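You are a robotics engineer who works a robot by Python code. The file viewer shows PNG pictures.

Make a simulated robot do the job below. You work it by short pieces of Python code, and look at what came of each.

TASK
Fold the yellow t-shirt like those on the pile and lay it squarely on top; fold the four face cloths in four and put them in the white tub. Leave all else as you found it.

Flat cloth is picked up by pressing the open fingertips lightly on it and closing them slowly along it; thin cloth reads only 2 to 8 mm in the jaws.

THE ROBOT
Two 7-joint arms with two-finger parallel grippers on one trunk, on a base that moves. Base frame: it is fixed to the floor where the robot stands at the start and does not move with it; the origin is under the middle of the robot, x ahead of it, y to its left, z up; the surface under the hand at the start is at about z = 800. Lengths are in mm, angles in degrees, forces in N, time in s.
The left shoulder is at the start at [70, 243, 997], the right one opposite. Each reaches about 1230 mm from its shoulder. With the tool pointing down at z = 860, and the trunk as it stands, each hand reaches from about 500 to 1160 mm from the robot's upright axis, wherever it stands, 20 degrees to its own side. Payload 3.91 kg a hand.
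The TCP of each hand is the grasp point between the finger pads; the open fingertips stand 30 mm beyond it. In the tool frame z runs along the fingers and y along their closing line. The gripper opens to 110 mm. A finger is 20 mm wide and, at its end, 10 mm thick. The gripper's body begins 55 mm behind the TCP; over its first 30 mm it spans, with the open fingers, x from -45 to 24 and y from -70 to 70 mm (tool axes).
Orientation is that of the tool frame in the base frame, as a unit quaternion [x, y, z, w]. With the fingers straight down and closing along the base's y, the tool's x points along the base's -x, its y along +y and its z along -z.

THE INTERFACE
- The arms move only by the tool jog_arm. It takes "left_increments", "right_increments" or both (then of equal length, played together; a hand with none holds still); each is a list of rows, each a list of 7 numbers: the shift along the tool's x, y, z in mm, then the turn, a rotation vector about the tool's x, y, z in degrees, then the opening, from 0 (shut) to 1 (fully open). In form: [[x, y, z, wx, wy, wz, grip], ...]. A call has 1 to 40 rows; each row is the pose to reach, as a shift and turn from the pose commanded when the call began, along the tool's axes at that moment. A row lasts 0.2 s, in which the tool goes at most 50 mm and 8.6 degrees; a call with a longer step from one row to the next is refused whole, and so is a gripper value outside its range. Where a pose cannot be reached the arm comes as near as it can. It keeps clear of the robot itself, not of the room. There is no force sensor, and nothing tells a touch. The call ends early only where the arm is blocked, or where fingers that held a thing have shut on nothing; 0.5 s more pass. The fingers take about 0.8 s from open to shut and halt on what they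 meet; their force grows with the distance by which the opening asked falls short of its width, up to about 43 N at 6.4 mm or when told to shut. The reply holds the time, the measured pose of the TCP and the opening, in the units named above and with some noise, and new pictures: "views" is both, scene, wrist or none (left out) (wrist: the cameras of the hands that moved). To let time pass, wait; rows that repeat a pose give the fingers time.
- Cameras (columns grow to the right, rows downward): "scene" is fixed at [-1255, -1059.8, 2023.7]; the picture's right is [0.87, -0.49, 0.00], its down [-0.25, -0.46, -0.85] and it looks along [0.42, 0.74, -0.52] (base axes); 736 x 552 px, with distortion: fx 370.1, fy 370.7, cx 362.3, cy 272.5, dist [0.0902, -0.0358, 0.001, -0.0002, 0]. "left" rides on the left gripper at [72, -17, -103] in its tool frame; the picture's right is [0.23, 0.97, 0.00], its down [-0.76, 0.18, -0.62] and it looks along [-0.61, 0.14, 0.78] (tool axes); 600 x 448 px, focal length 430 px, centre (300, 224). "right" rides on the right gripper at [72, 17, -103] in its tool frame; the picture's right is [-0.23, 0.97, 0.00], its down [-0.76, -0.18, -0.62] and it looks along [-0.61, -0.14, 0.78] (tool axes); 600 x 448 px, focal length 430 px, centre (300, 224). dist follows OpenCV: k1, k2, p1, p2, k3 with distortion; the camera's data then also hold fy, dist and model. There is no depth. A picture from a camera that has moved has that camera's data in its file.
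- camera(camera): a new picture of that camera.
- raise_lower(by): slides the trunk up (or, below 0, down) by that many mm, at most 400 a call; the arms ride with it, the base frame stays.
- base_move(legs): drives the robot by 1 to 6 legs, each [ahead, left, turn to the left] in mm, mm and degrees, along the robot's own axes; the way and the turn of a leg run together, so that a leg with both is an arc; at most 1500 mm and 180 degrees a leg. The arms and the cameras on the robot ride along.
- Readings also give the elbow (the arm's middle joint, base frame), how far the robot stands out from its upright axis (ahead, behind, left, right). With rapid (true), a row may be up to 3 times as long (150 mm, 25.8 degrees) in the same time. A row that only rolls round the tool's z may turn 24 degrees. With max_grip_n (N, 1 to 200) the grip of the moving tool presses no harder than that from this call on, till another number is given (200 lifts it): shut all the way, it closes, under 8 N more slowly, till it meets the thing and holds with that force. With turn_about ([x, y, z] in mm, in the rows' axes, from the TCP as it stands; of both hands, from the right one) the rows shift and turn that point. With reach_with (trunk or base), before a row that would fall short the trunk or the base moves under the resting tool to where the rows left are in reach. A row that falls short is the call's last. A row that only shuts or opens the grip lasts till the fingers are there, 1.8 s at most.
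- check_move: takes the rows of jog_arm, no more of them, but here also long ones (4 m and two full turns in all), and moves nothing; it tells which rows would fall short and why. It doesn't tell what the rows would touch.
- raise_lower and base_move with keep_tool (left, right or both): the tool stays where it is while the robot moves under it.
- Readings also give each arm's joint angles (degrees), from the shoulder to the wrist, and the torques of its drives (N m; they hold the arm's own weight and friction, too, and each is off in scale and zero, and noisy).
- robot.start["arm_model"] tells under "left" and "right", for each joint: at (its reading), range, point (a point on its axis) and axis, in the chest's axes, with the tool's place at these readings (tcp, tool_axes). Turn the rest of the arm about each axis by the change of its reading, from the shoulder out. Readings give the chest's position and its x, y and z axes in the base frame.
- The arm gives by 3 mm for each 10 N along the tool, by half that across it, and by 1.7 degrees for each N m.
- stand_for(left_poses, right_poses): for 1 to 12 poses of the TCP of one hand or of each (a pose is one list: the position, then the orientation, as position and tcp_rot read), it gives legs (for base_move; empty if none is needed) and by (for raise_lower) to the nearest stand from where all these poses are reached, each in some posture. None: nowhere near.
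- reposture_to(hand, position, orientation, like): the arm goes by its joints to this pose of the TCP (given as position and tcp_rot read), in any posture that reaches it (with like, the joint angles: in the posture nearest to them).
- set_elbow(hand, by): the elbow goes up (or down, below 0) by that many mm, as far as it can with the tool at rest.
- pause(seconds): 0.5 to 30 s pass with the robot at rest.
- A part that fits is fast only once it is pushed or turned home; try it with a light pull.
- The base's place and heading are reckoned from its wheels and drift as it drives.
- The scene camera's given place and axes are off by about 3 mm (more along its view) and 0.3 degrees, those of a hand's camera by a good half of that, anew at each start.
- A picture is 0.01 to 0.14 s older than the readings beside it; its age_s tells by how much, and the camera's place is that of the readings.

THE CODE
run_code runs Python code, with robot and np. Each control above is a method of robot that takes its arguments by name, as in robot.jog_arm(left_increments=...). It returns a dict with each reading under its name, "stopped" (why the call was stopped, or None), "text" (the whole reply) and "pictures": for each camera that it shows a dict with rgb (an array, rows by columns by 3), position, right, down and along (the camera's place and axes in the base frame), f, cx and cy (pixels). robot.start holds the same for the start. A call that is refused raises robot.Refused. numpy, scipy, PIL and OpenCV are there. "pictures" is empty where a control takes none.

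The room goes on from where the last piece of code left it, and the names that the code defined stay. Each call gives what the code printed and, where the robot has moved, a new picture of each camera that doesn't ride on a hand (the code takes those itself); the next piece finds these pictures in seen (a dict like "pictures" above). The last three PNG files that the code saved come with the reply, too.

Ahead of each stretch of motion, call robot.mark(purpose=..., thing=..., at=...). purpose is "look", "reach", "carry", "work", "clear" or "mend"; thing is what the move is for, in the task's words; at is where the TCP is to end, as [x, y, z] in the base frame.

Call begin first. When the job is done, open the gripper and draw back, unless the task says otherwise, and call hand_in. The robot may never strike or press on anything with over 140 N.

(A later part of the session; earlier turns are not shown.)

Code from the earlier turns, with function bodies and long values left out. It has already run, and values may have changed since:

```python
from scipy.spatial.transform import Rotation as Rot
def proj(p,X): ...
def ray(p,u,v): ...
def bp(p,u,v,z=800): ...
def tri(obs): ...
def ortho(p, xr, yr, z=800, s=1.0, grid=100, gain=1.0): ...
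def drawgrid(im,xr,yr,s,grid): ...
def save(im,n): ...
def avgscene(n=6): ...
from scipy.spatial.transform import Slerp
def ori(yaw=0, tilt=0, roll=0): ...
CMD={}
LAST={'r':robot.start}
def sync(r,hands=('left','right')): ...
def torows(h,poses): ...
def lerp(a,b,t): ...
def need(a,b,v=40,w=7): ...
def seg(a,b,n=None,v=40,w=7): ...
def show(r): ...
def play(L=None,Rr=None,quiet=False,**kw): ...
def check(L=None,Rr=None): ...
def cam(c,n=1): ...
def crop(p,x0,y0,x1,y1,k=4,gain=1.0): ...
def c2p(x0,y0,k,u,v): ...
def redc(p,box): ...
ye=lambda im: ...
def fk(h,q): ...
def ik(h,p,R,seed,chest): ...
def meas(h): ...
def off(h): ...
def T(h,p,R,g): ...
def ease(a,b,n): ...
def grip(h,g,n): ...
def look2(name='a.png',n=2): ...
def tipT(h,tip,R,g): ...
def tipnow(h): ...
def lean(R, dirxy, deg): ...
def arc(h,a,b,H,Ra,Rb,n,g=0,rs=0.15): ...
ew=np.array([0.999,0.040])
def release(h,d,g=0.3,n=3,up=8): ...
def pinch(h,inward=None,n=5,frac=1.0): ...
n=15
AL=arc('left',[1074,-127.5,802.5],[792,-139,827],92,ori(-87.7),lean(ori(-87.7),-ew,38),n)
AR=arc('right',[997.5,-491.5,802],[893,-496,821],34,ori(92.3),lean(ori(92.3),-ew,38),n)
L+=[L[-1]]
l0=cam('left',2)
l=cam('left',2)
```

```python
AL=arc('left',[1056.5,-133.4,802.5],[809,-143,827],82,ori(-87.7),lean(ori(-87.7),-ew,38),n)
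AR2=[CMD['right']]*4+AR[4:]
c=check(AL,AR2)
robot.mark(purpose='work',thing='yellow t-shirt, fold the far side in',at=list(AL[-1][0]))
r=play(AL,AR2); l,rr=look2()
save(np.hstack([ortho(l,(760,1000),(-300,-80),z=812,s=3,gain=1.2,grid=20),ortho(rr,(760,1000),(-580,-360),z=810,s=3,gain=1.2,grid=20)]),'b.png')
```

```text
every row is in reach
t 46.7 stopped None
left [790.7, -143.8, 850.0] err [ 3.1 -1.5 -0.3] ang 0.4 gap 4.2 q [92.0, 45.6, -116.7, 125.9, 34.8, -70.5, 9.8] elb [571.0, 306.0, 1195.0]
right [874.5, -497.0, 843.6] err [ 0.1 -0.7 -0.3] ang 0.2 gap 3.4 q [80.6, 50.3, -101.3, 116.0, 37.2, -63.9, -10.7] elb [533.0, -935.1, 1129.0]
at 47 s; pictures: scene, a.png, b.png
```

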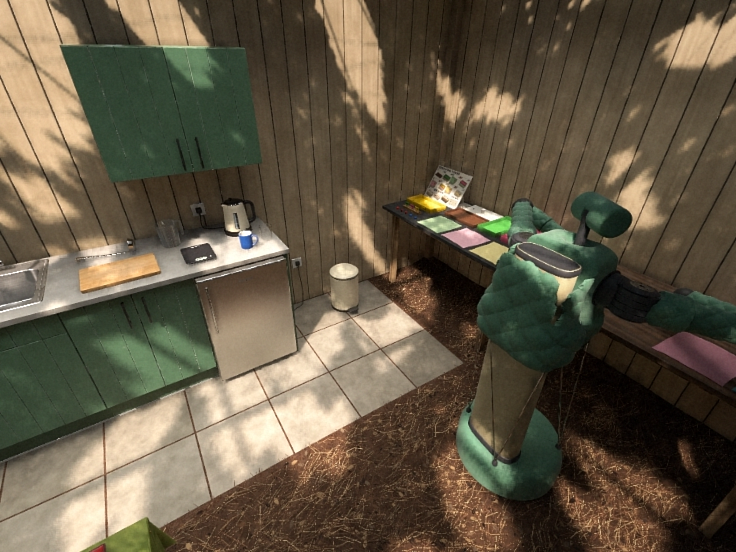

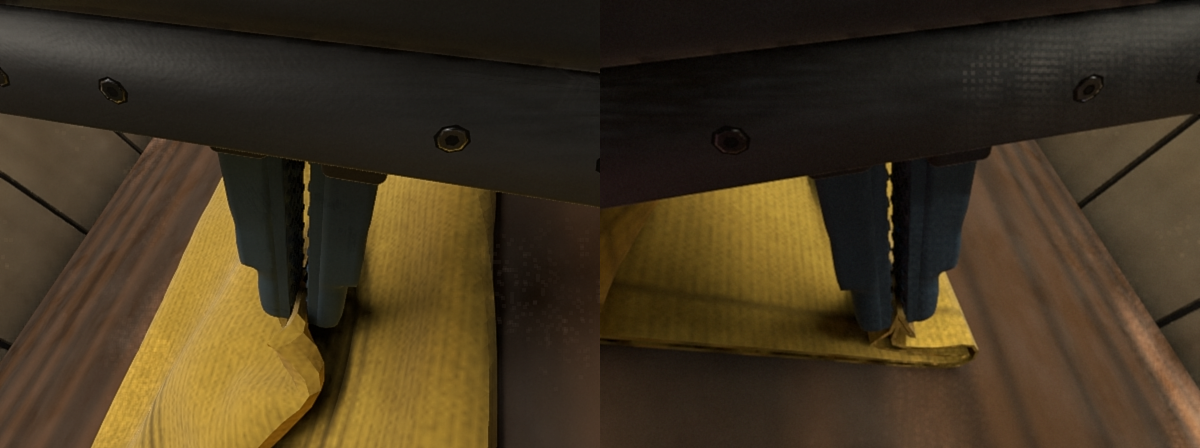

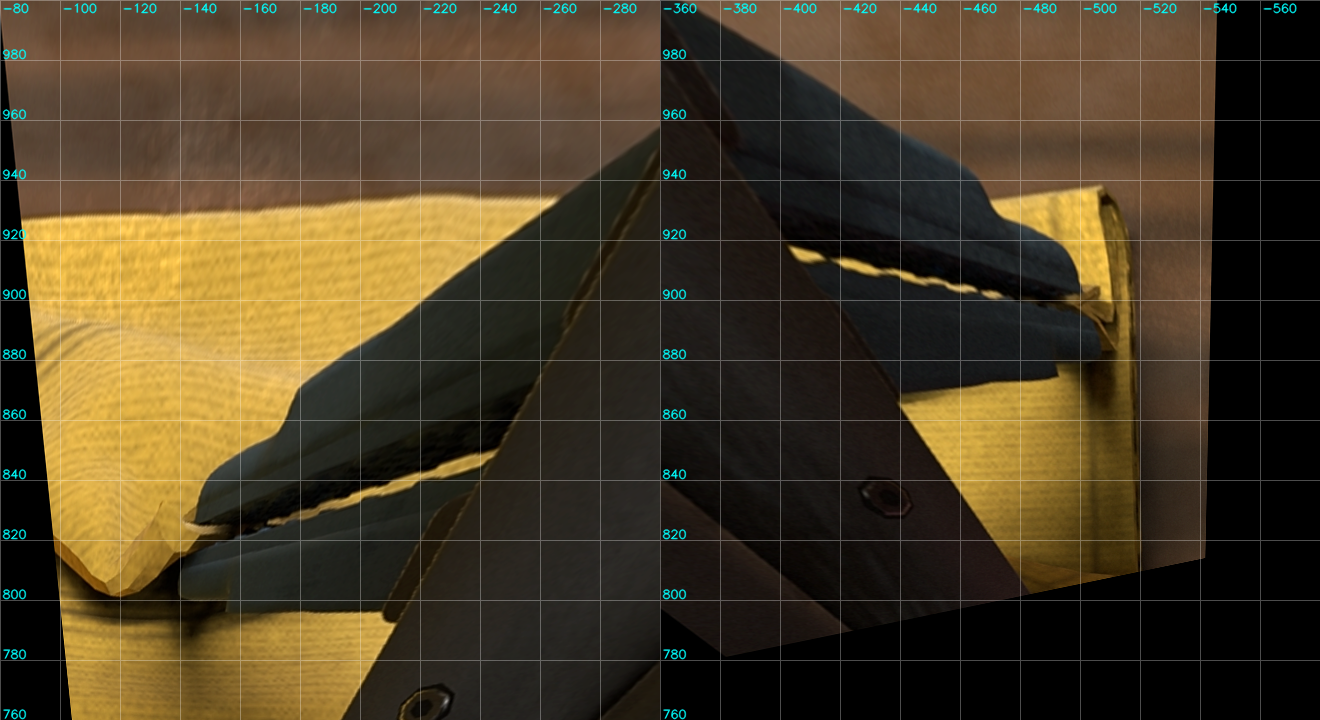

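```python
robot.mark(purpose='clear',thing='yellow t-shirt',at=[830,-110,1060])
L=release('left',ew);Rr=release('right',ew)
L+=[L[-1]];Rr+=[Rr[-1]]
for P_,h in ((L,'left'),(Rr,'right')):
    p,R,g=P_[-1]; P_+=seg(P_[-1],[p+[-30,-1,25],R,g],2)
L+=seg(L[-1],T('left',[835,-60,1070],ori(-87.7,8),0.8),7); Rr+=seg(Rr[-1],T('right',[820,-545,1040],ori(92.3),0.8),7)
c=check(L,Rr)
r=play(L,Rr); l,rr=look2()
save(np.hstack([ortho(l,(650,1050),(-400,30),z=810,s=1.7,gain=1.2,grid=50),ortho(rr,(650,1050),(-580,-150),z=808,s=1.7,gain=1.2,grid=50)]),'b.png')
```

```text
every row is in reach
t 50.2 stopped None
left [834.5, -59.9, 1069.4] err [ 2.4 -1.3 -0.3] ang 0.3 gap 88.2 q [110.8, 47.9, -109.1, 109.7, 97.8, -88.8, -28.6] elb [536.0, 320.0, 1325.0]
right [820.4, -544.9, 1039.9] err [ 0.5 -0.3  0.6] ang 0.3 gap 88.3 q [96.9, 53.2, -94.3, 112.2, 94.0, -89.1, -33.7] elb [518.0, -953.0, 1238.0]
at 50 s; pictures: scene, a.png, b.png
```

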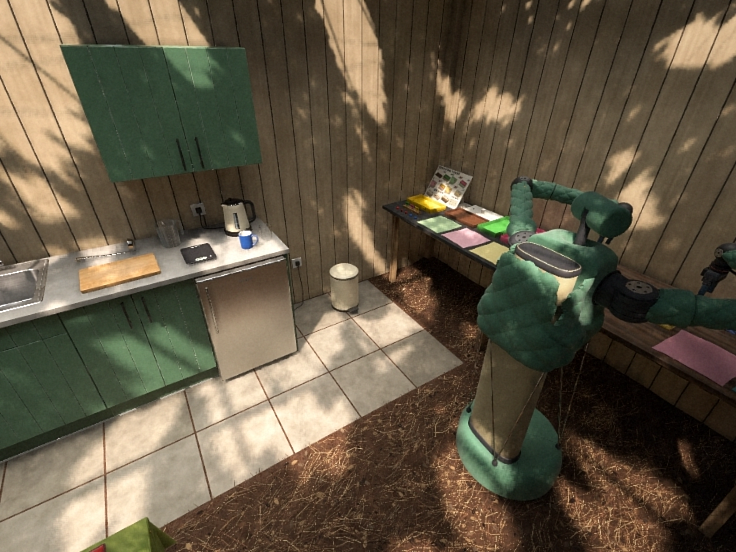

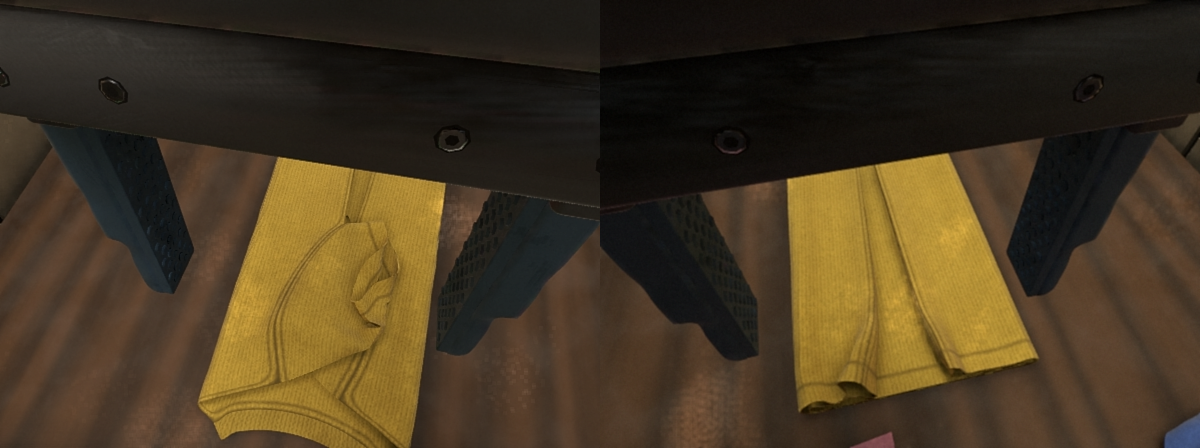

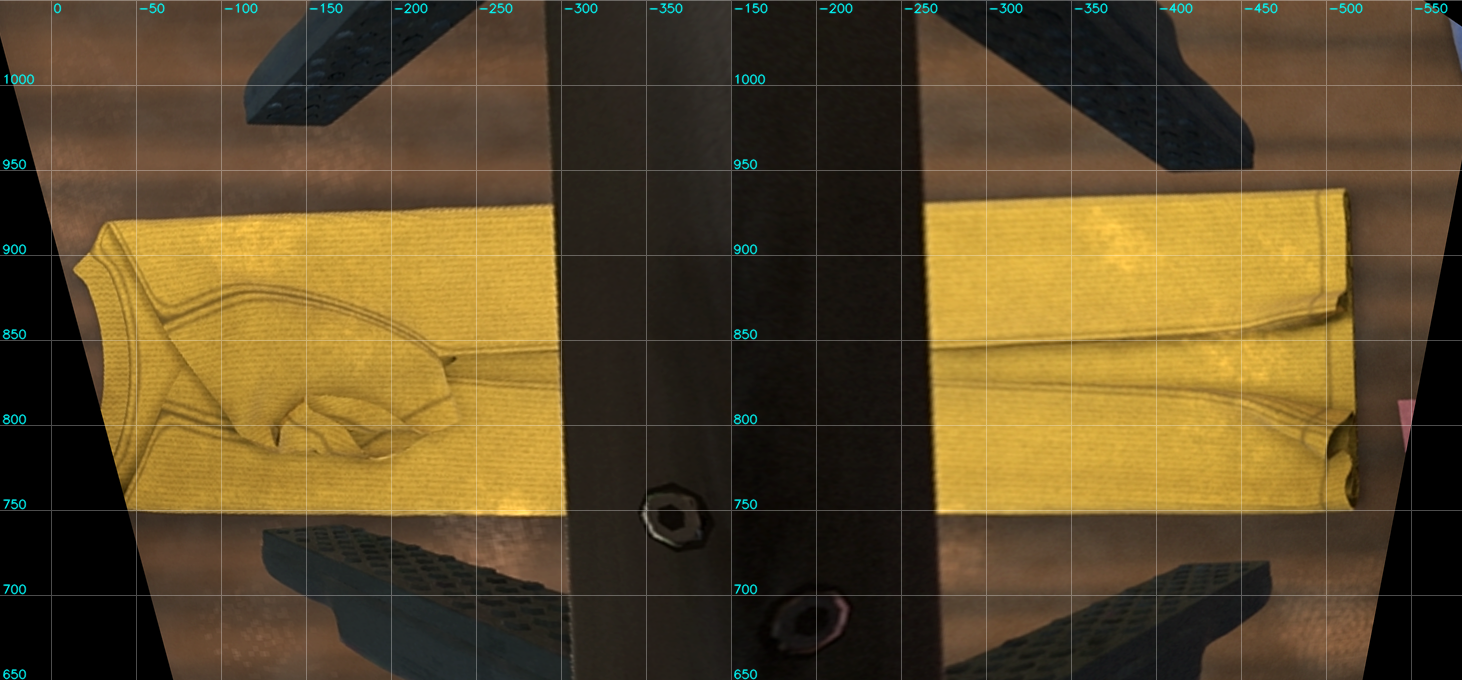

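```python
robot.mark(purpose='reach',thing='yellow t-shirt, hem corners',at=[768,-497,834])
OFF={'left':off('left'),'right':off('right')}
n=13
L=seg(CMD['left'],T('left',[922,-493,900],ori(-178.8),36/110),n); Rr=seg(CMD['right'],T('right',[768,-497,900],ori(1.2),36/110),n)
c=check(L,Rr)
if 'every row is in reach' in c:
    r=play(L,Rr); l,rr=look2()
    save(np.hstack([ortho(l,(720,960),(-580,-400),z=807,s=3.5,gain=1.2,grid=20),ortho(rr,(720,960),(-580,-400),z=807,s=3.5,gain=1.2,grid=20)]),'b.png')
```

```text
every row is in reach
t 53.4 stopped None
left [923.5, -492.7, 901.3] err [ 3.9 -1.   1. ] ang 0.2 gap 36.3 q [91.8, 5.3, -103.5, 75.9, 94.5, -77.1, -108.5] elb [709.0, -43.0, 1206.0]
right [767.8, -496.9, 900.3] err [ 0.3 -0.2  0.9] ang 0.2 gap 36.3 q [88.7, 50.6, -99.9, 118.2, 83.4, -80.6, 67.1] elb [538.0, -937.0, 1183.0]
at 53 s; pictures: scene, a.png, b.png
```

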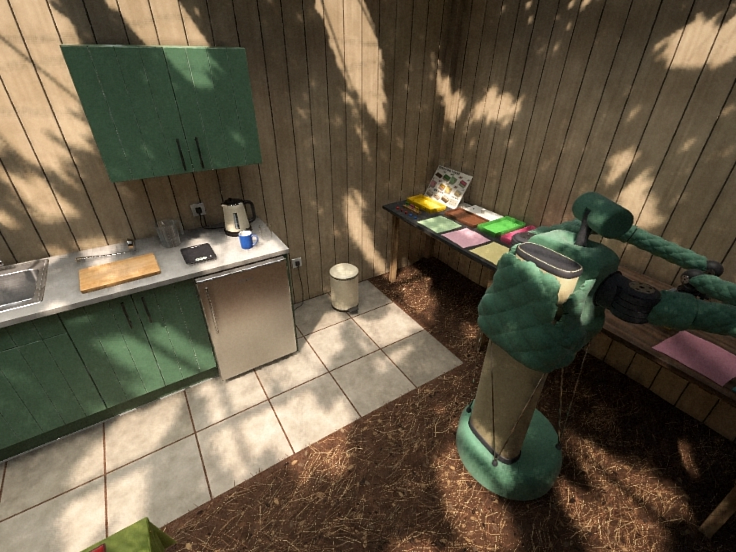

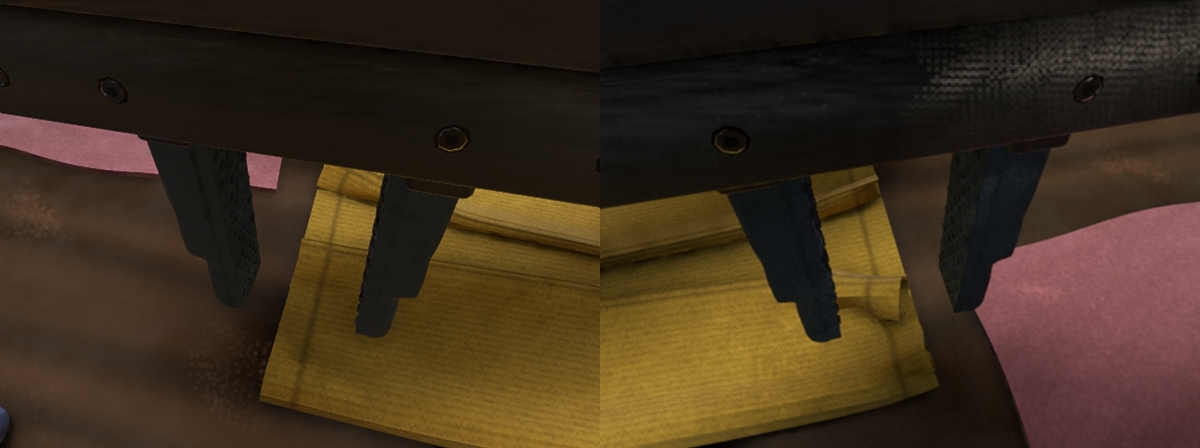

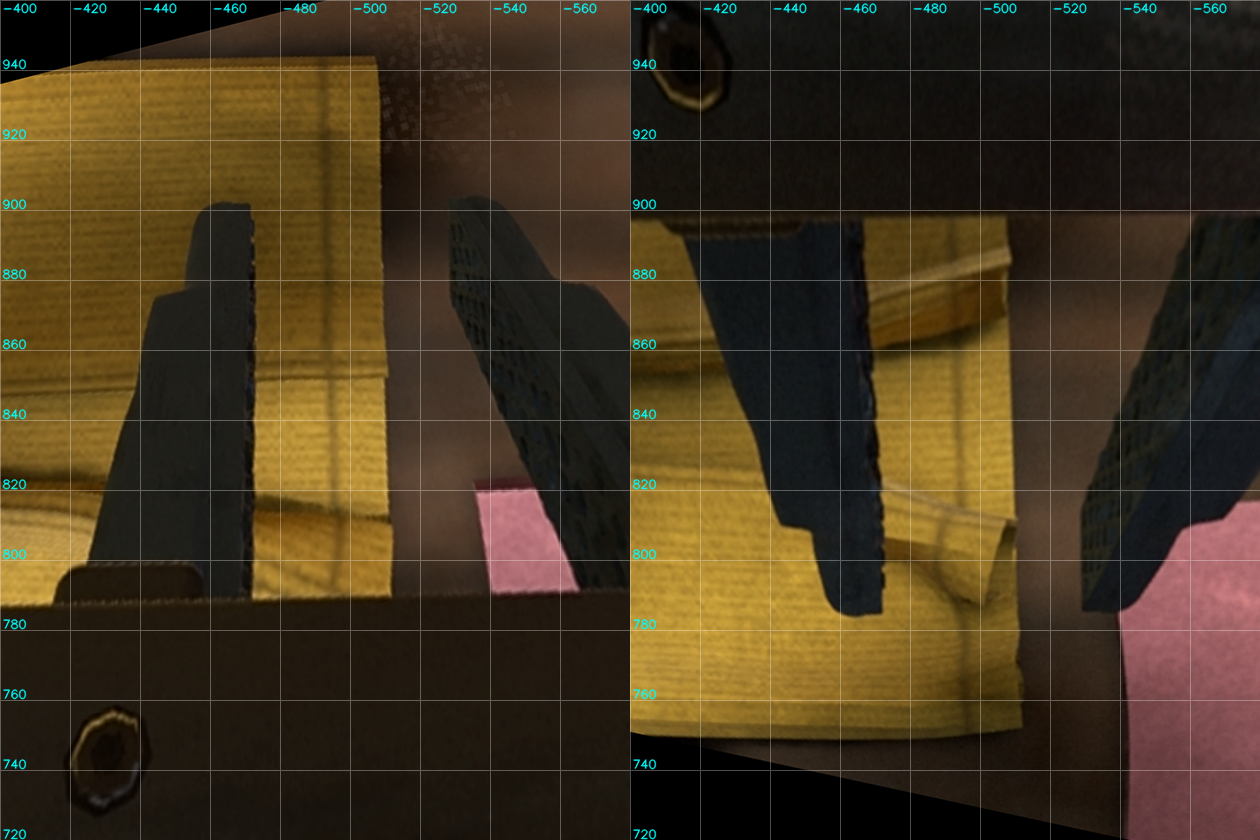

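```python
def pinch(h,inward=None,n=6,frac=1.0,lag=0.6):
    p,R,g=CMD[h]; d=np.zeros(3)
    if inward is not None:
        d[:2]=np.array(inward)/np.linalg.norm(inward)*(g*110-4)/2*frac
    out=[]
    for i in range(1,n+3):
        out.append([p+d*min(1,i/n),R,g*float(np.clip(1-(i-lag)/n,0,1))])
    return out
OFF={'left':off('left'),'right':off('right')}
L=ease(CMD['left'],T('left',[925,-483,831.5],ori(-178.8),40/110),5); Rr=ease(CMD['right'],T('right',[769,-486,831],ori(1.2),40/110),5)
r=play(L,Rr); l0,r0=look2('b.png')
el=np.array([-0.02,1.0])
r=play(pinch('left',el,frac=0.8),pinch('right',el,frac=0.8)); l,rr=look2()
```

```text
t 54.8 stopped None
left [923.8, -484.7, 834.7] err [ 2.7 -2.7  4.2] ang 0.2 gap 39.1 q [87.9, 5.1, -105.8, 74.2, 91.8, -73.6, -109.2] elb [709.0, -45.0, 1169.0]
right [768.7, -486.8, 833.5] err [-0.  -1.   3.4] ang 0.3 gap 39.1 q [84.3, 48.4, -102.4, 115.6, 78.5, -76.5, 67.9] elb [550.0, -922.0, 1152.0]
t 57.0 stopped None
left [924.2, -471.3, 834.9] err [ 3.4 -3.7  4.4] ang 0.3 gap 7.0 q [87.9, 6.5, -105.5, 75.4, 91.6, -73.6, -109.6] elb [708.0, -32.0, 1168.0]
right [769.3, -472.5, 833.5] err [ 0.9 -1.1  3.4] ang 0.3 gap 3.6 q [84.1, 46.9, -102.1, 115.3, 78.3, -77.0, 69.1] elb [559.0, -912.0, 1150.0]
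at 57 s; pictures: scene, b.png, a.png
```

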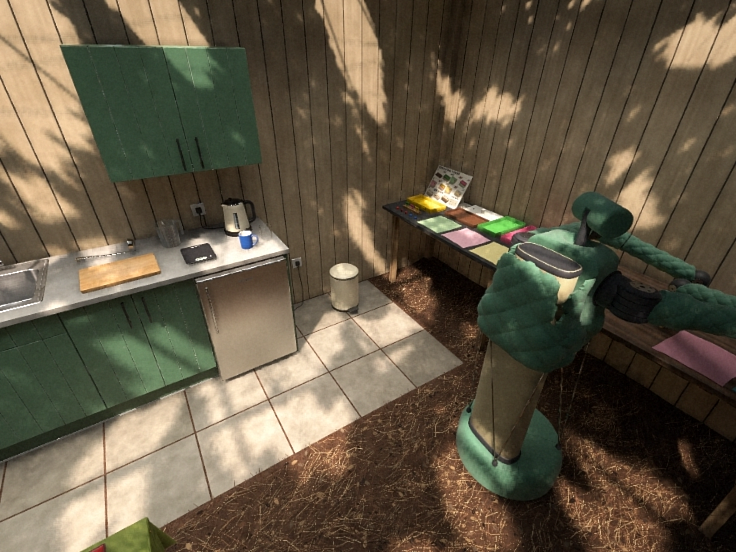

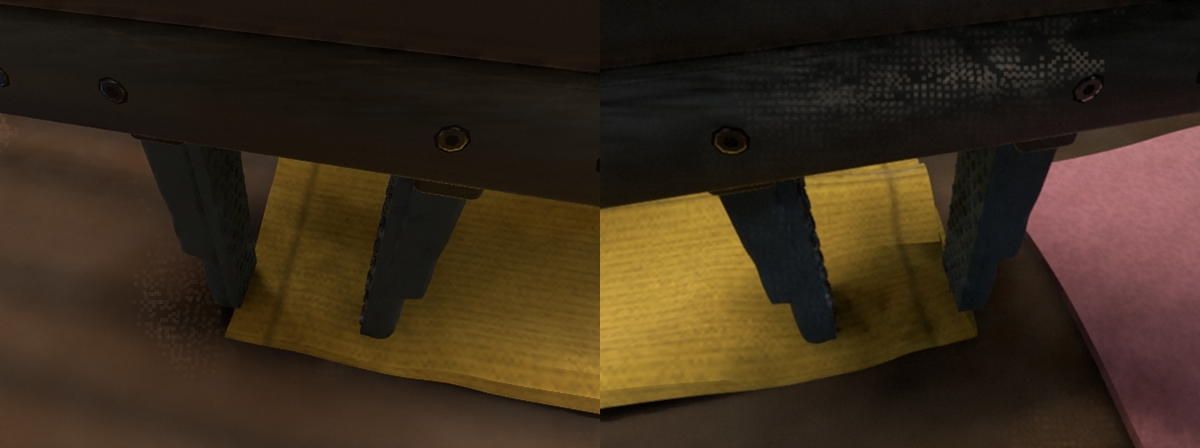

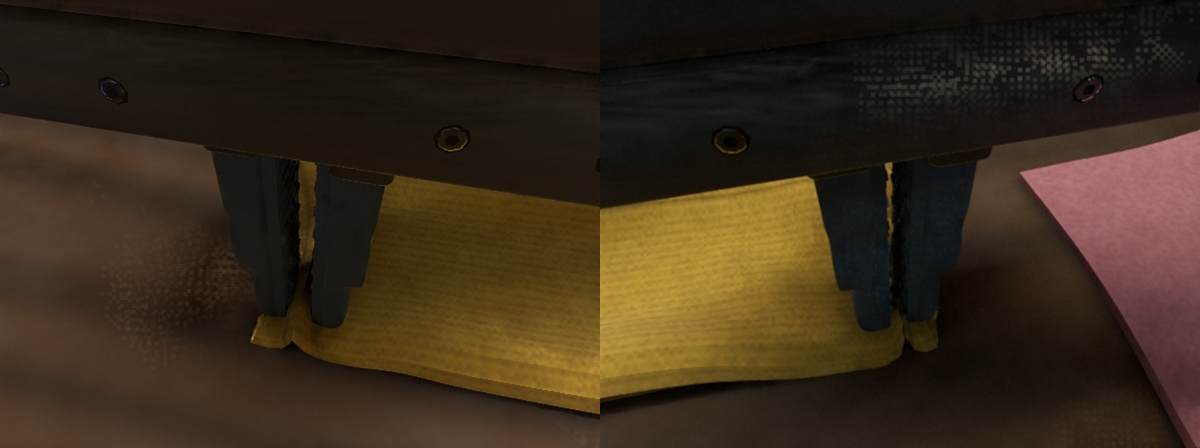

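```python
robot.mark(purpose='work',thing='yellow t-shirt, fold the hem up to the shoulders',at=[765,-180,850])
def path(h,pts,Rs,n,g=0):
    # smooth tip path through pts, even speed, orientation slerped through Rs (same count)
    from scipy.interpolate import PchipInterpolator as PI, CubicSpline
    pts=np.array(pts,float); d=np.r_[0,np.cumsum(np.linalg.norm(np.diff(pts,axis=0),axis=1)+1e-3)]; d/=d[-1]
    f=PI(d,pts); s=Slerp(d,Rot.concatenate(Rs)); ts=np.arange(1,n+1)/n
    return [tipT(h,f(t),s(min(t,1.0)),g) for t in ts]
RL,RR=ori(-178.8),ori(1.2)
L=path('left',[[924.2,-471,804],[924.5,-485,850],[926,-565,895]],[RL]*3,8); Rr=path('right',[[769.3,-472.5,803],[769.6,-486.5,850],[771,-566.5,895]],[RR]*3,8)
r=play(L,Rr); l,rr=look2()
```

```text
t 59.6 stopped None
left [924.3, -566.6, 924.3] err [ 2.2 -2.6  0.3] ang 0.2 gap 6.8 q [92.4, -2.0, -102.2, 68.4, 96.2, -79.0, -108.9] elb [707.0, -113.0, 1211.0]
right [770.5, -567.9, 923.7] err [-0.2 -1.6 -0.4] ang 0.2 gap 3.6 q [90.5, 57.4, -99.2, 118.5, 85.3, -82.0, 60.2] elb [488.0, -978.0, 1193.0]
at 60 s; pictures: scene, a.png
```

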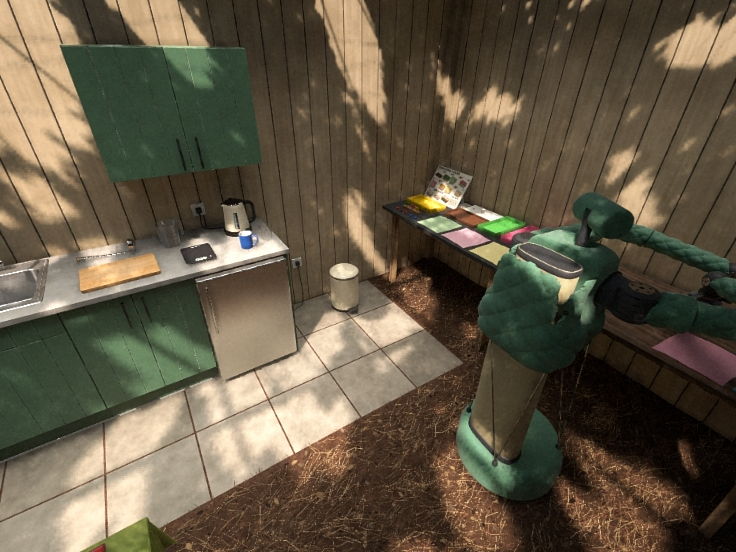

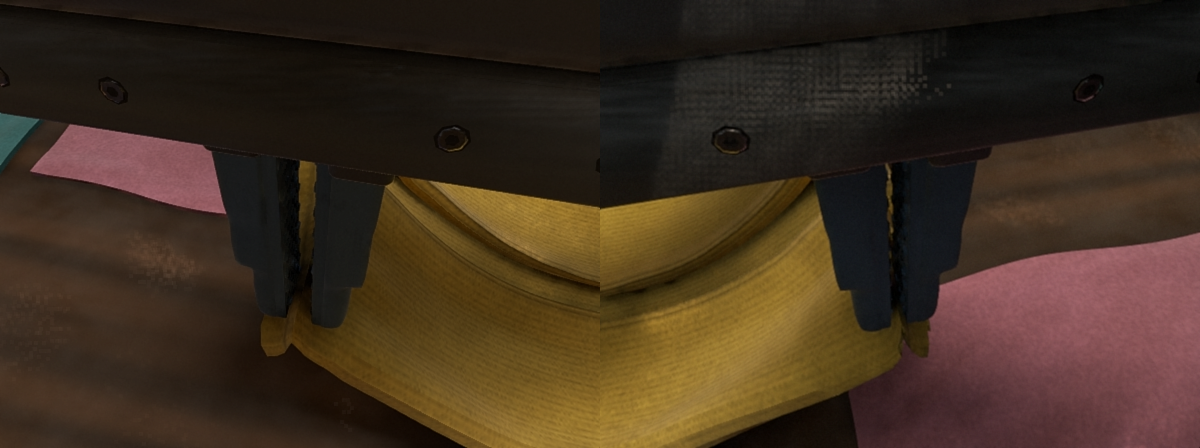

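```python
ys=[-565,-490,-390,-290,-235]; zs=[895,943,958,935,893]; ln=[0,0,4,10,14]
L=path('left',[[926-(y+565)*0.028,y,z] for y,z in zip(ys,zs)],[lean(RL,el,a) for a in ln],13)
Rr=path('right',[[771-(y+565)*0.028,y-2,z] for y,z in zip(ys,zs)],[lean(RR,el,a) for a in ln],13)
c=check(L,Rr)
if 'every row is in reach' in c:
    r=play(L,Rr); l,rr=look2()
    save(np.hstack([ortho(l,(700,980),(-420,-80),z=807,s=2,gain=1.2,grid=20),ortho(rr,(700,980),(-420,-80),z=807,s=2,gain=1.2,grid=20)]),'b.png')
```

```text
every row is in reach
t 63.4 stopped None
left [915.6, -226.9, 920.8] err [ 2.9 -0.2 -0.3] ang 0.2 gap 6.8 q [90.2, 35.8, -99.1, 96.3, 95.5, -68.5, -119.7] elb [628.0, 229.0, 1193.0]
right [761.7, -228.7, 921.8] err [0.4 0.8 0.6] ang 0.2 gap 3.6 q [92.1, 17.8, -101.4, 105.8, 87.6, -92.8, 86.6] elb [693.0, -673.0, 1210.0]
at 63 s; pictures: scene, a.png, b.png
```

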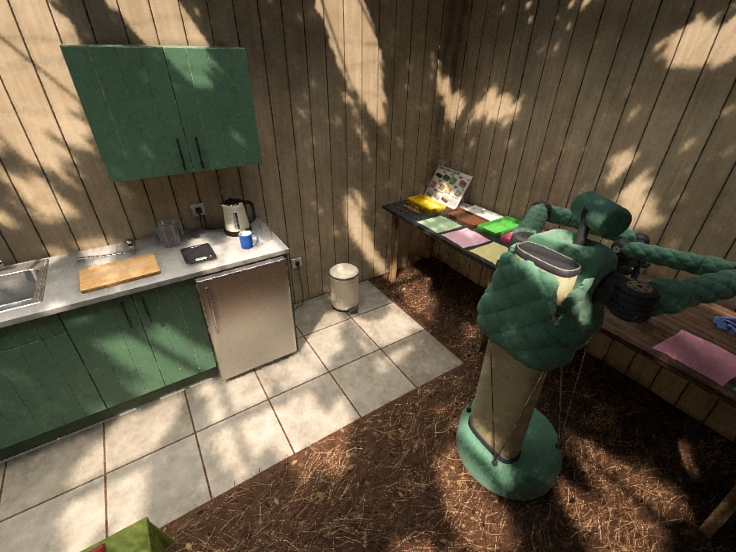

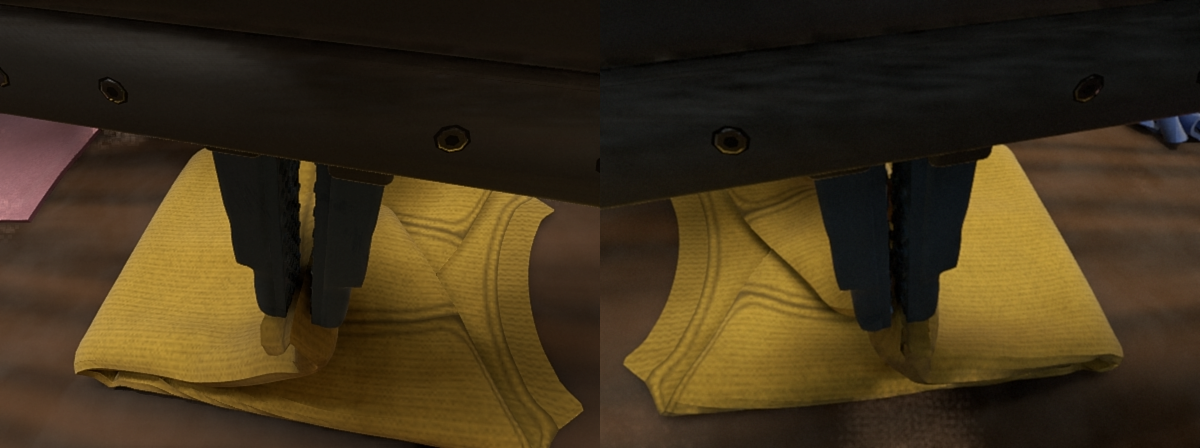

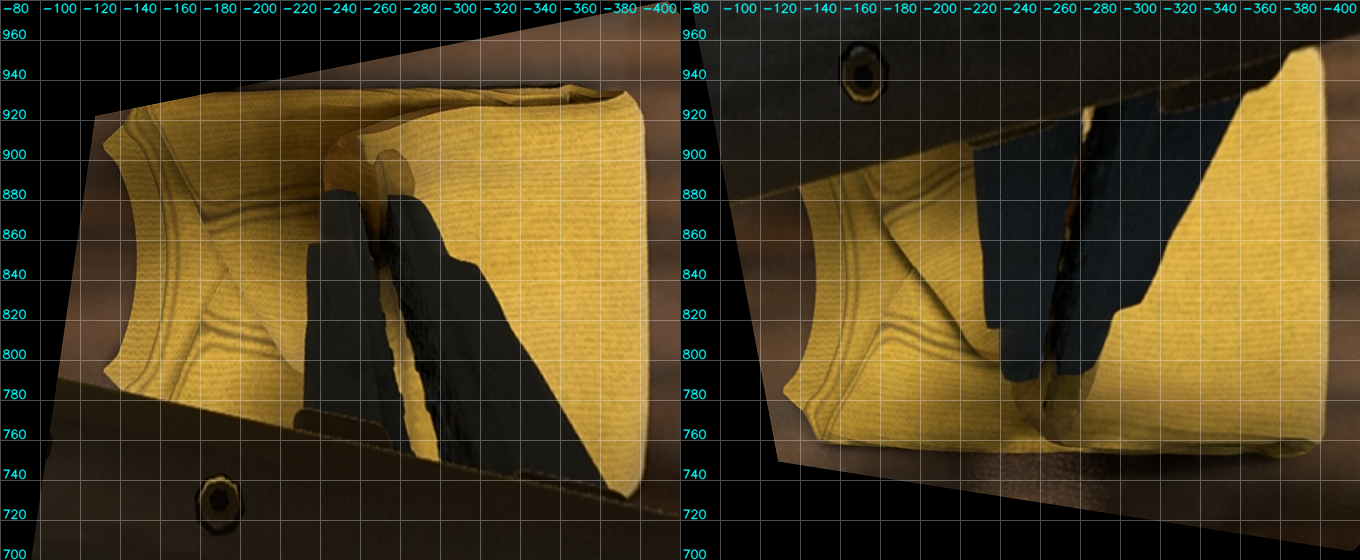

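```python
OFF={'left':off('left'),'right':off('right')}
RL0,RR0=ori(-180),ori(0); el=np.array([0,1.0])
a=tipnow('left');b=tipnow('right')
L=path('left',[a,[920,-196,858],[923,-176,826]],[CMD['left'][1],lean(RL0,el,25),lean(RL0,el,34)],6)
Rr=path('right',[b,[765.5,-197,858],[768.5,-176,826]],[CMD['right'][1],lean(RR0,el,25),lean(RR0,el,34)],6)
c=check(L,Rr)
if 'every row is in reach' in c:
    r=play(L,Rr); l,rr=look2()
    save(np.hstack([ortho(l,(700,980),(-420,-80),z=812,s=2,gain=1.2,grid=20),ortho(rr,(700,980),(-420,-80),z=812,s=2,gain=1.2,grid=20)]),'b.png')
```

```text
every row is in reach
t 65.8 stopped None
left [922.8, -158.8, 851.4] err [2.7 0.3 0.2] ang 0.2 gap 6.5 q [77.9, 44.7, -92.4, 93.7, 106.0, -54.8, -140.4] elb [569.0, 297.0, 1114.0]
right [767.8, -158.7, 850.7] err [-0.3  1.4  0.4] ang 0.2 gap 3.4 q [92.3, 0.8, -112.8, 90.5, 90.9, -101.1, 88.9] elb [708.0, -515.0, 1209.0]
at 66 s; pictures: scene, a.png, b.png
```

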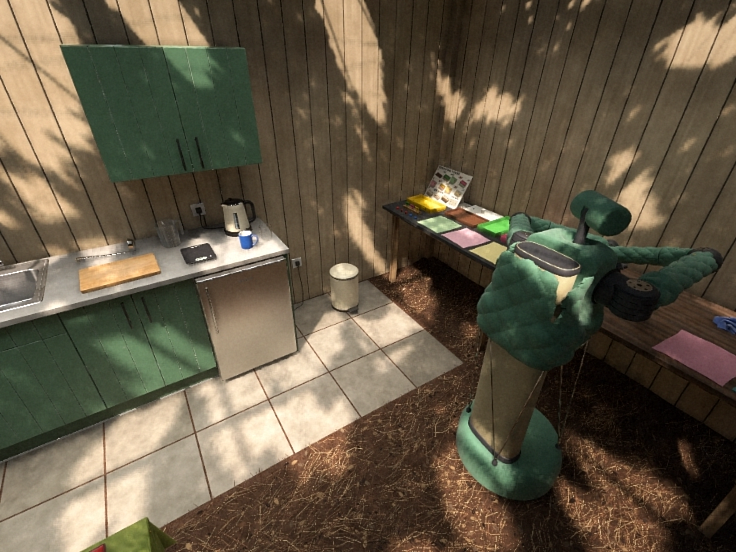

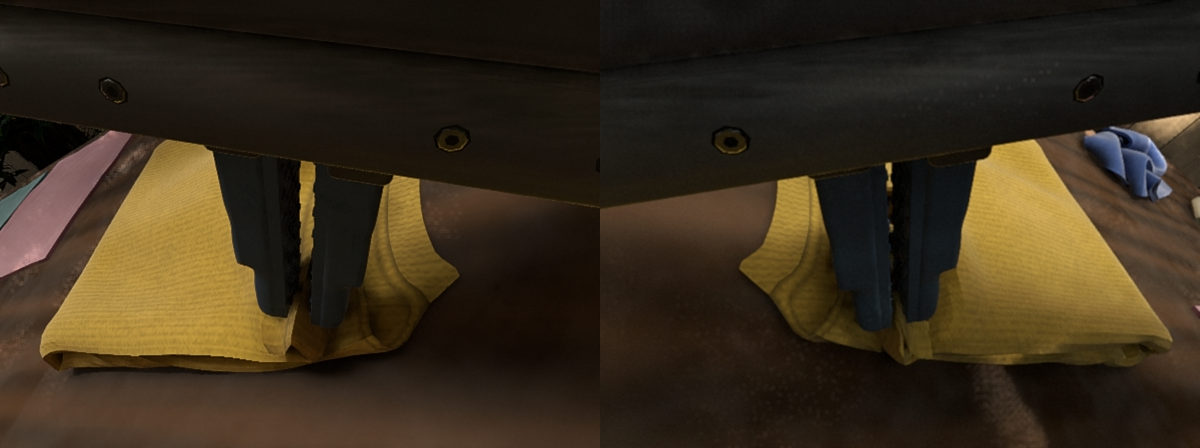

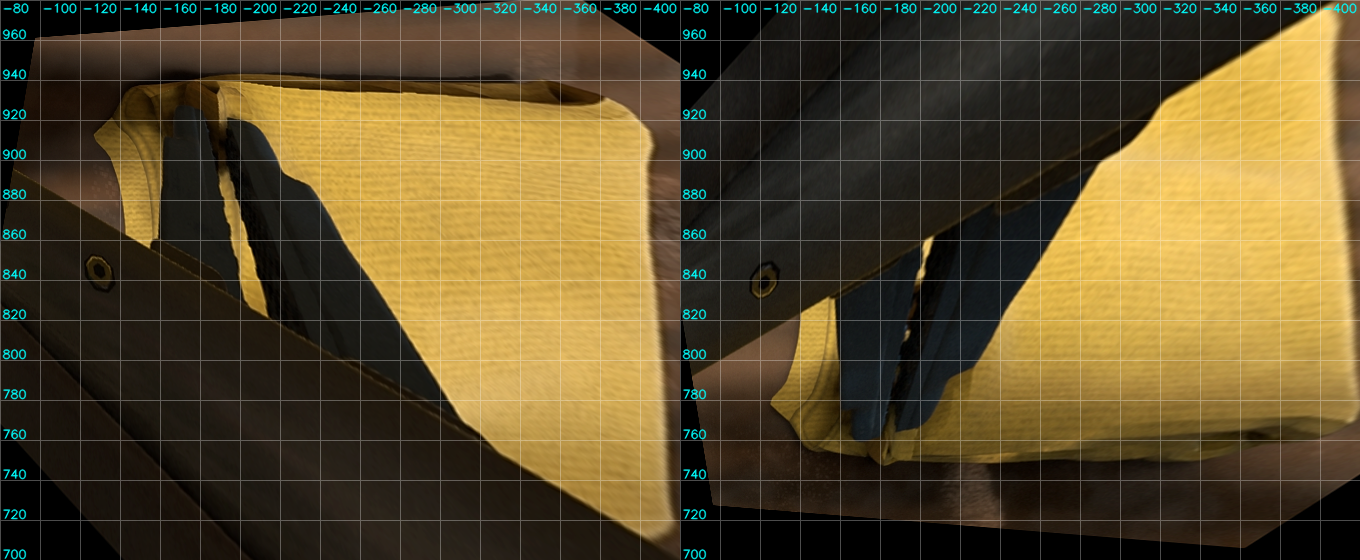

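```python
def tpose(h,tip,R,g): return tipT(h,tip,R,g)
L=seg(CMD['left'],tpose('left',[923,-180,834],lean(RL0,el,28),0.25),2); Rr=seg(CMD['right'],tpose('right',[768.5,-180,834],lean(RR0,el,28),0.25),2)
L+=seg(L[-1],tpose('left',[923,-178,838],RL0,0.7),5); Rr+=seg(Rr[-1],tpose('right',[768.5,-178,838],RR0,0.7),5)
robot.mark(purpose='clear',thing='yellow t-shirt, hem',at=[768,-178,868])
r=play(L,Rr); l,rr=look2()
save(np.hstack([ortho(l,(700,980),(-420,-80),z=812,s=2,gain=1.2,grid=20),ortho(rr,(700,980),(-420,-80),z=812,s=2,gain=1.2,grid=20)]),'b.png')
```

```text
t 68.5 stopped None
left [922.4, -179.9, 868.1] err [ 2.3 -2.1 -0.2] ang 0.4 gap 77.1 q [90.6, 34.4, -104.8, 94.1, 88.9, -74.9, -120.1] elb [635.0, 219.0, 1193.0]
right [768.5, -180.5, 867.8] err [ 0.4 -1.7  0.4] ang 0.4 gap 77.1 q [88.7, 17.0, -102.8, 103.4, 85.2, -77.3, 86.8] elb [694.0, -666.0, 1177.0]
at 69 s; pictures: scene, a.png, b.png
```

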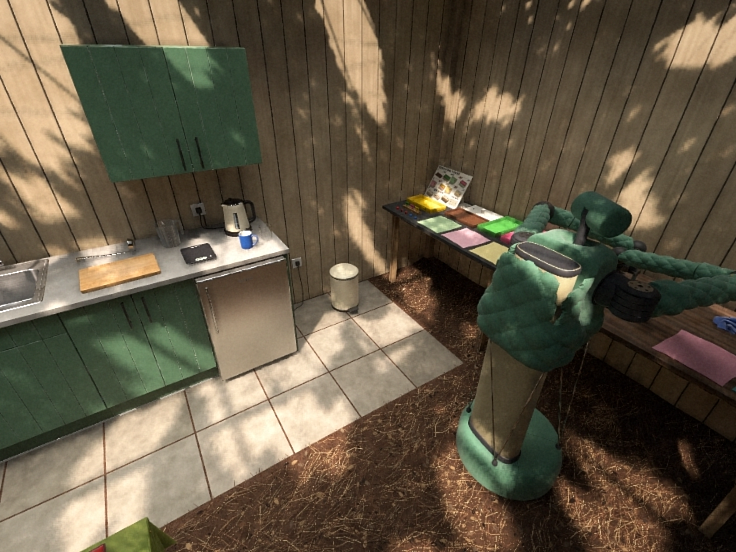

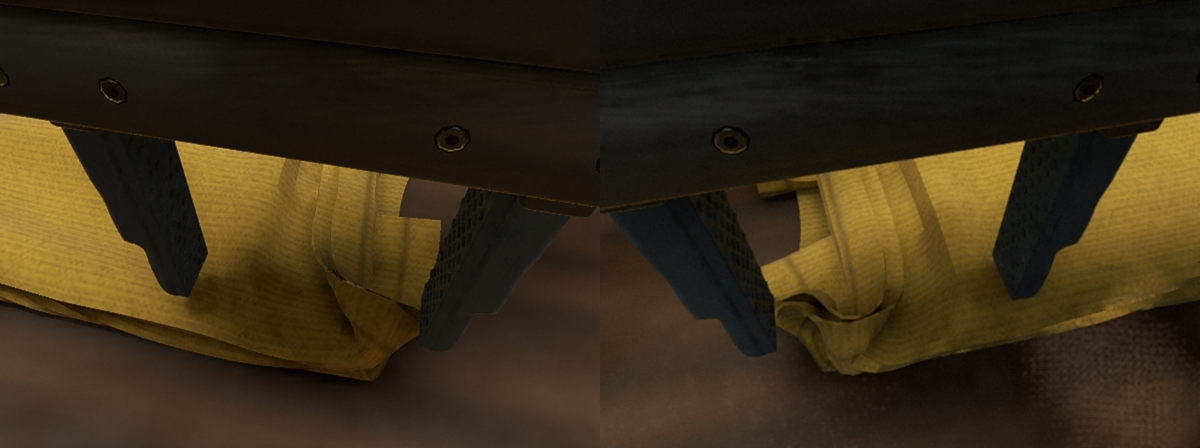

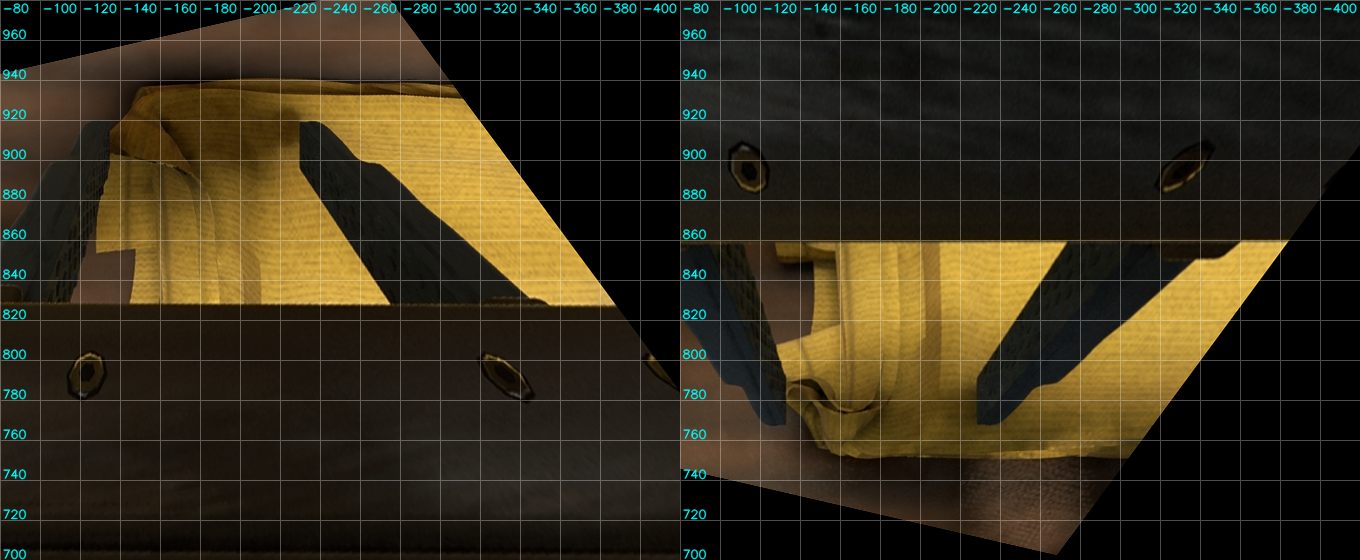

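```python
robot.mark(purpose='work',thing='yellow t-shirt, stroke the hem flat',at=[775,-108,848])
L=path('left',[[923,-178,838],[918,-168,822],[917,-140,819],[917,-106,817]],[RL0]*4,7,g=0.7)
Rr=path('right',[[768.5,-178,838],[774,-168,822],[775,-140,819],[775,-106,817]],[RR0]*4,7,g=0.7)
c=check(L,Rr)
if 'every row is in reach' in c:
    r=play(L,Rr); l,rr=look2('b.png')
    L=path('left',[[917,-106,817],[917,-108,850],[917,-170,890]],[RL0]*3,5,g=0.7)
    Rr=path('right',[[775,-106,817],[775,-108,850],[775,-170,890]],[RR0]*3,5,g=0.7)
    r=play(L,Rr); l,rr=look2()
    save(np.hstack([ortho(l,(700,980),(-420,-80),z=812,s=2,gain=1.2,grid=20),ortho(rr,(700,980),(-420,-80),z=812,s=2,gain=1.2,grid=20)]),'c.png')
```

```text
every row is in reach
t 71.2 stopped None
left [916.9, -106.8, 847.5] err [ 2.8 -1.   0.2] ang 0.4 gap 77.1 q [90.4, 40.3, -106.8, 95.6, 88.1, -72.9, -124.3] elb [604.0, 265.0, 1190.1]
right [774.8, -106.6, 847.0] err [0.2 0.2 0.6] ang 0.4 gap 77.1 q [86.6, 9.2, -102.5, 95.8, 84.8, -77.3, 87.3] elb [705.0, -593.0, 1158.0]
t 72.8 stopped None
left [916.8, -170.0, 920.0] err [ 2.7 -0.2 -0.3] ang 0.3 gap 77.1 q [93.9, 36.2, -103.7, 96.4, 91.4, -77.8, -120.2] elb [625.0, 233.0, 1219.0]
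right [774.6, -170.4, 919.5] err [-0.   0.4  0.1] ang 0.4 gap 77.1 q [91.4, 16.4, -100.2, 103.1, 88.7, -80.1, 86.3] elb [696.0, -660.0, 1204.0]
at 73 s; pictures: scene, b.png, a.png, c.png
```

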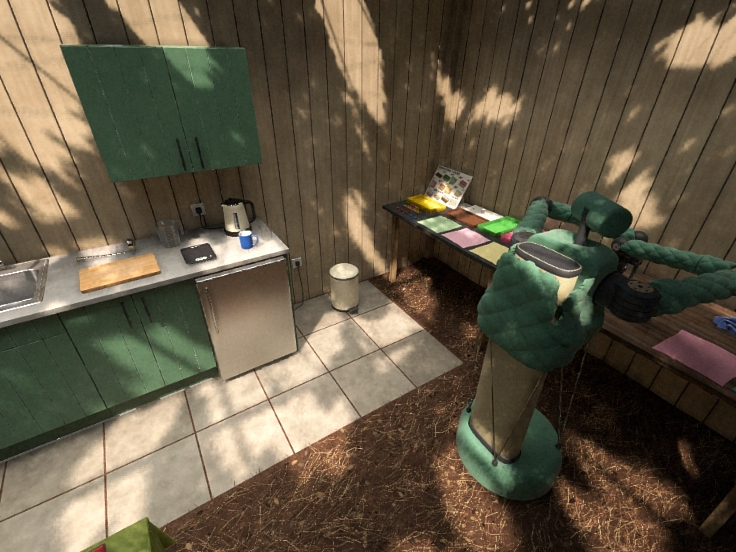

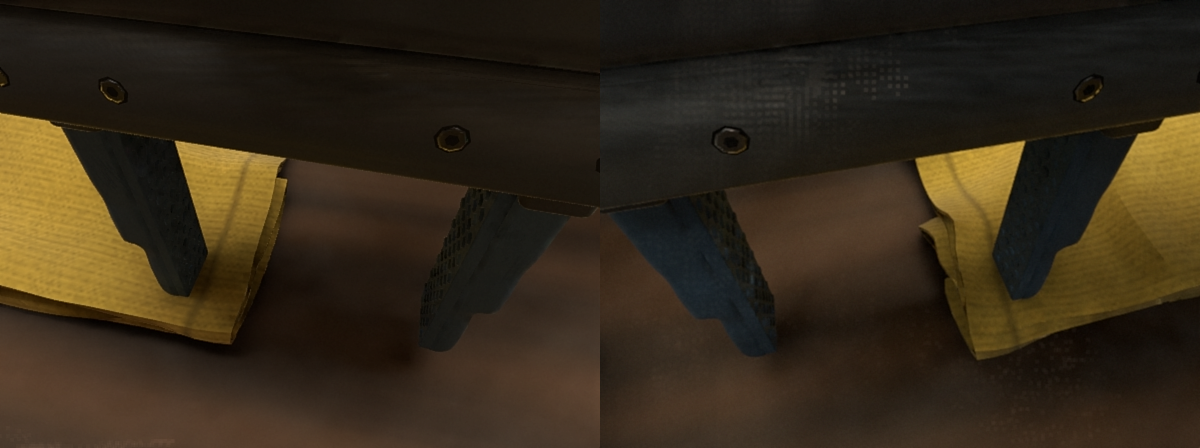

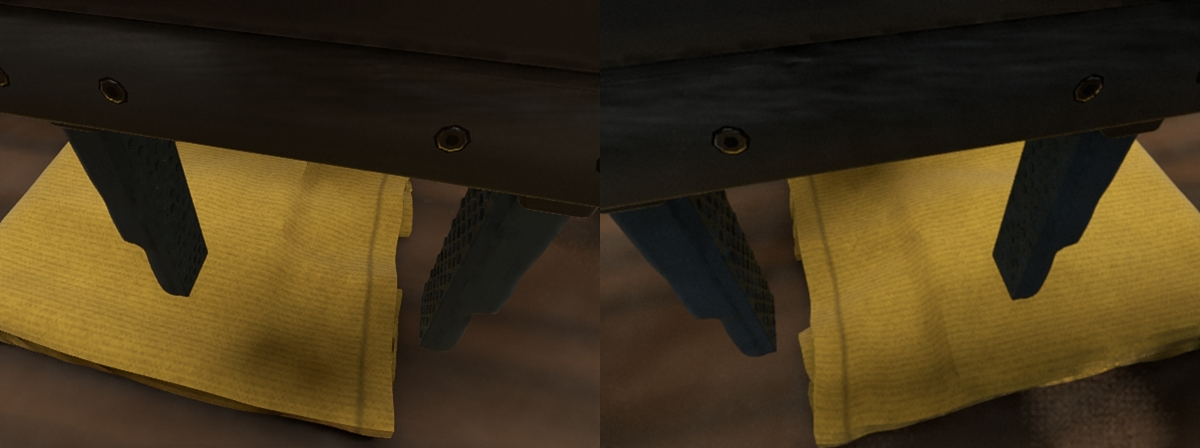

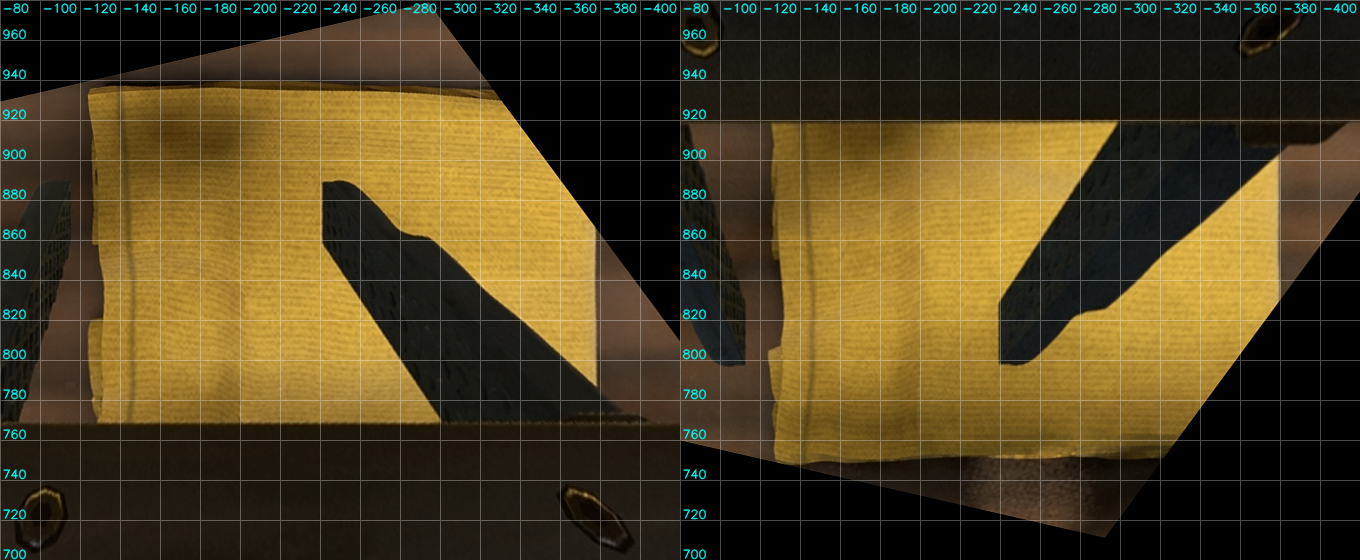

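```python
robot.mark(purpose='reach',thing='folded yellow t-shirt',at=[776,-215,838])
r=robot.base_move(legs=[[-200,0,0]],keep_tool='both'); LAST['r']=r; sync(r); show(r); print(r['robot x, y, heading'])
OFF={'left':np.zeros(3),'right':np.zeros(3)}
l,rr=look2()
save(np.hstack([ortho(l,(700,980),(-420,-80),z=812,s=2,gain=1.2,grid=20),ortho(rr,(700,980),(-420,-80),z=812,s=2,gain=1.2,grid=20)]),'c.png')
```

```text
t 77.4 stopped None
left [908.9, -169.1, 919.9] err [0. 0. 0.] ang 0.0 gap 77.1 q [90.5, 20.5, -100.7, 58.1, 95.6, -80.7, -142.7] elb [479.0, 99.0, 1195.0]
right [766.7, -169.4, 919.2] err [0. 0. 0.] ang 0.0 gap 77.1 q [89.6, 9.7, -98.2, 73.2, 91.6, -81.8, 63.1] elb [498.0, -596.0, 1189.0]
[-114.4, -297.5, -0.3]
at 77 s; pictures: scene, a.png, c.png
```

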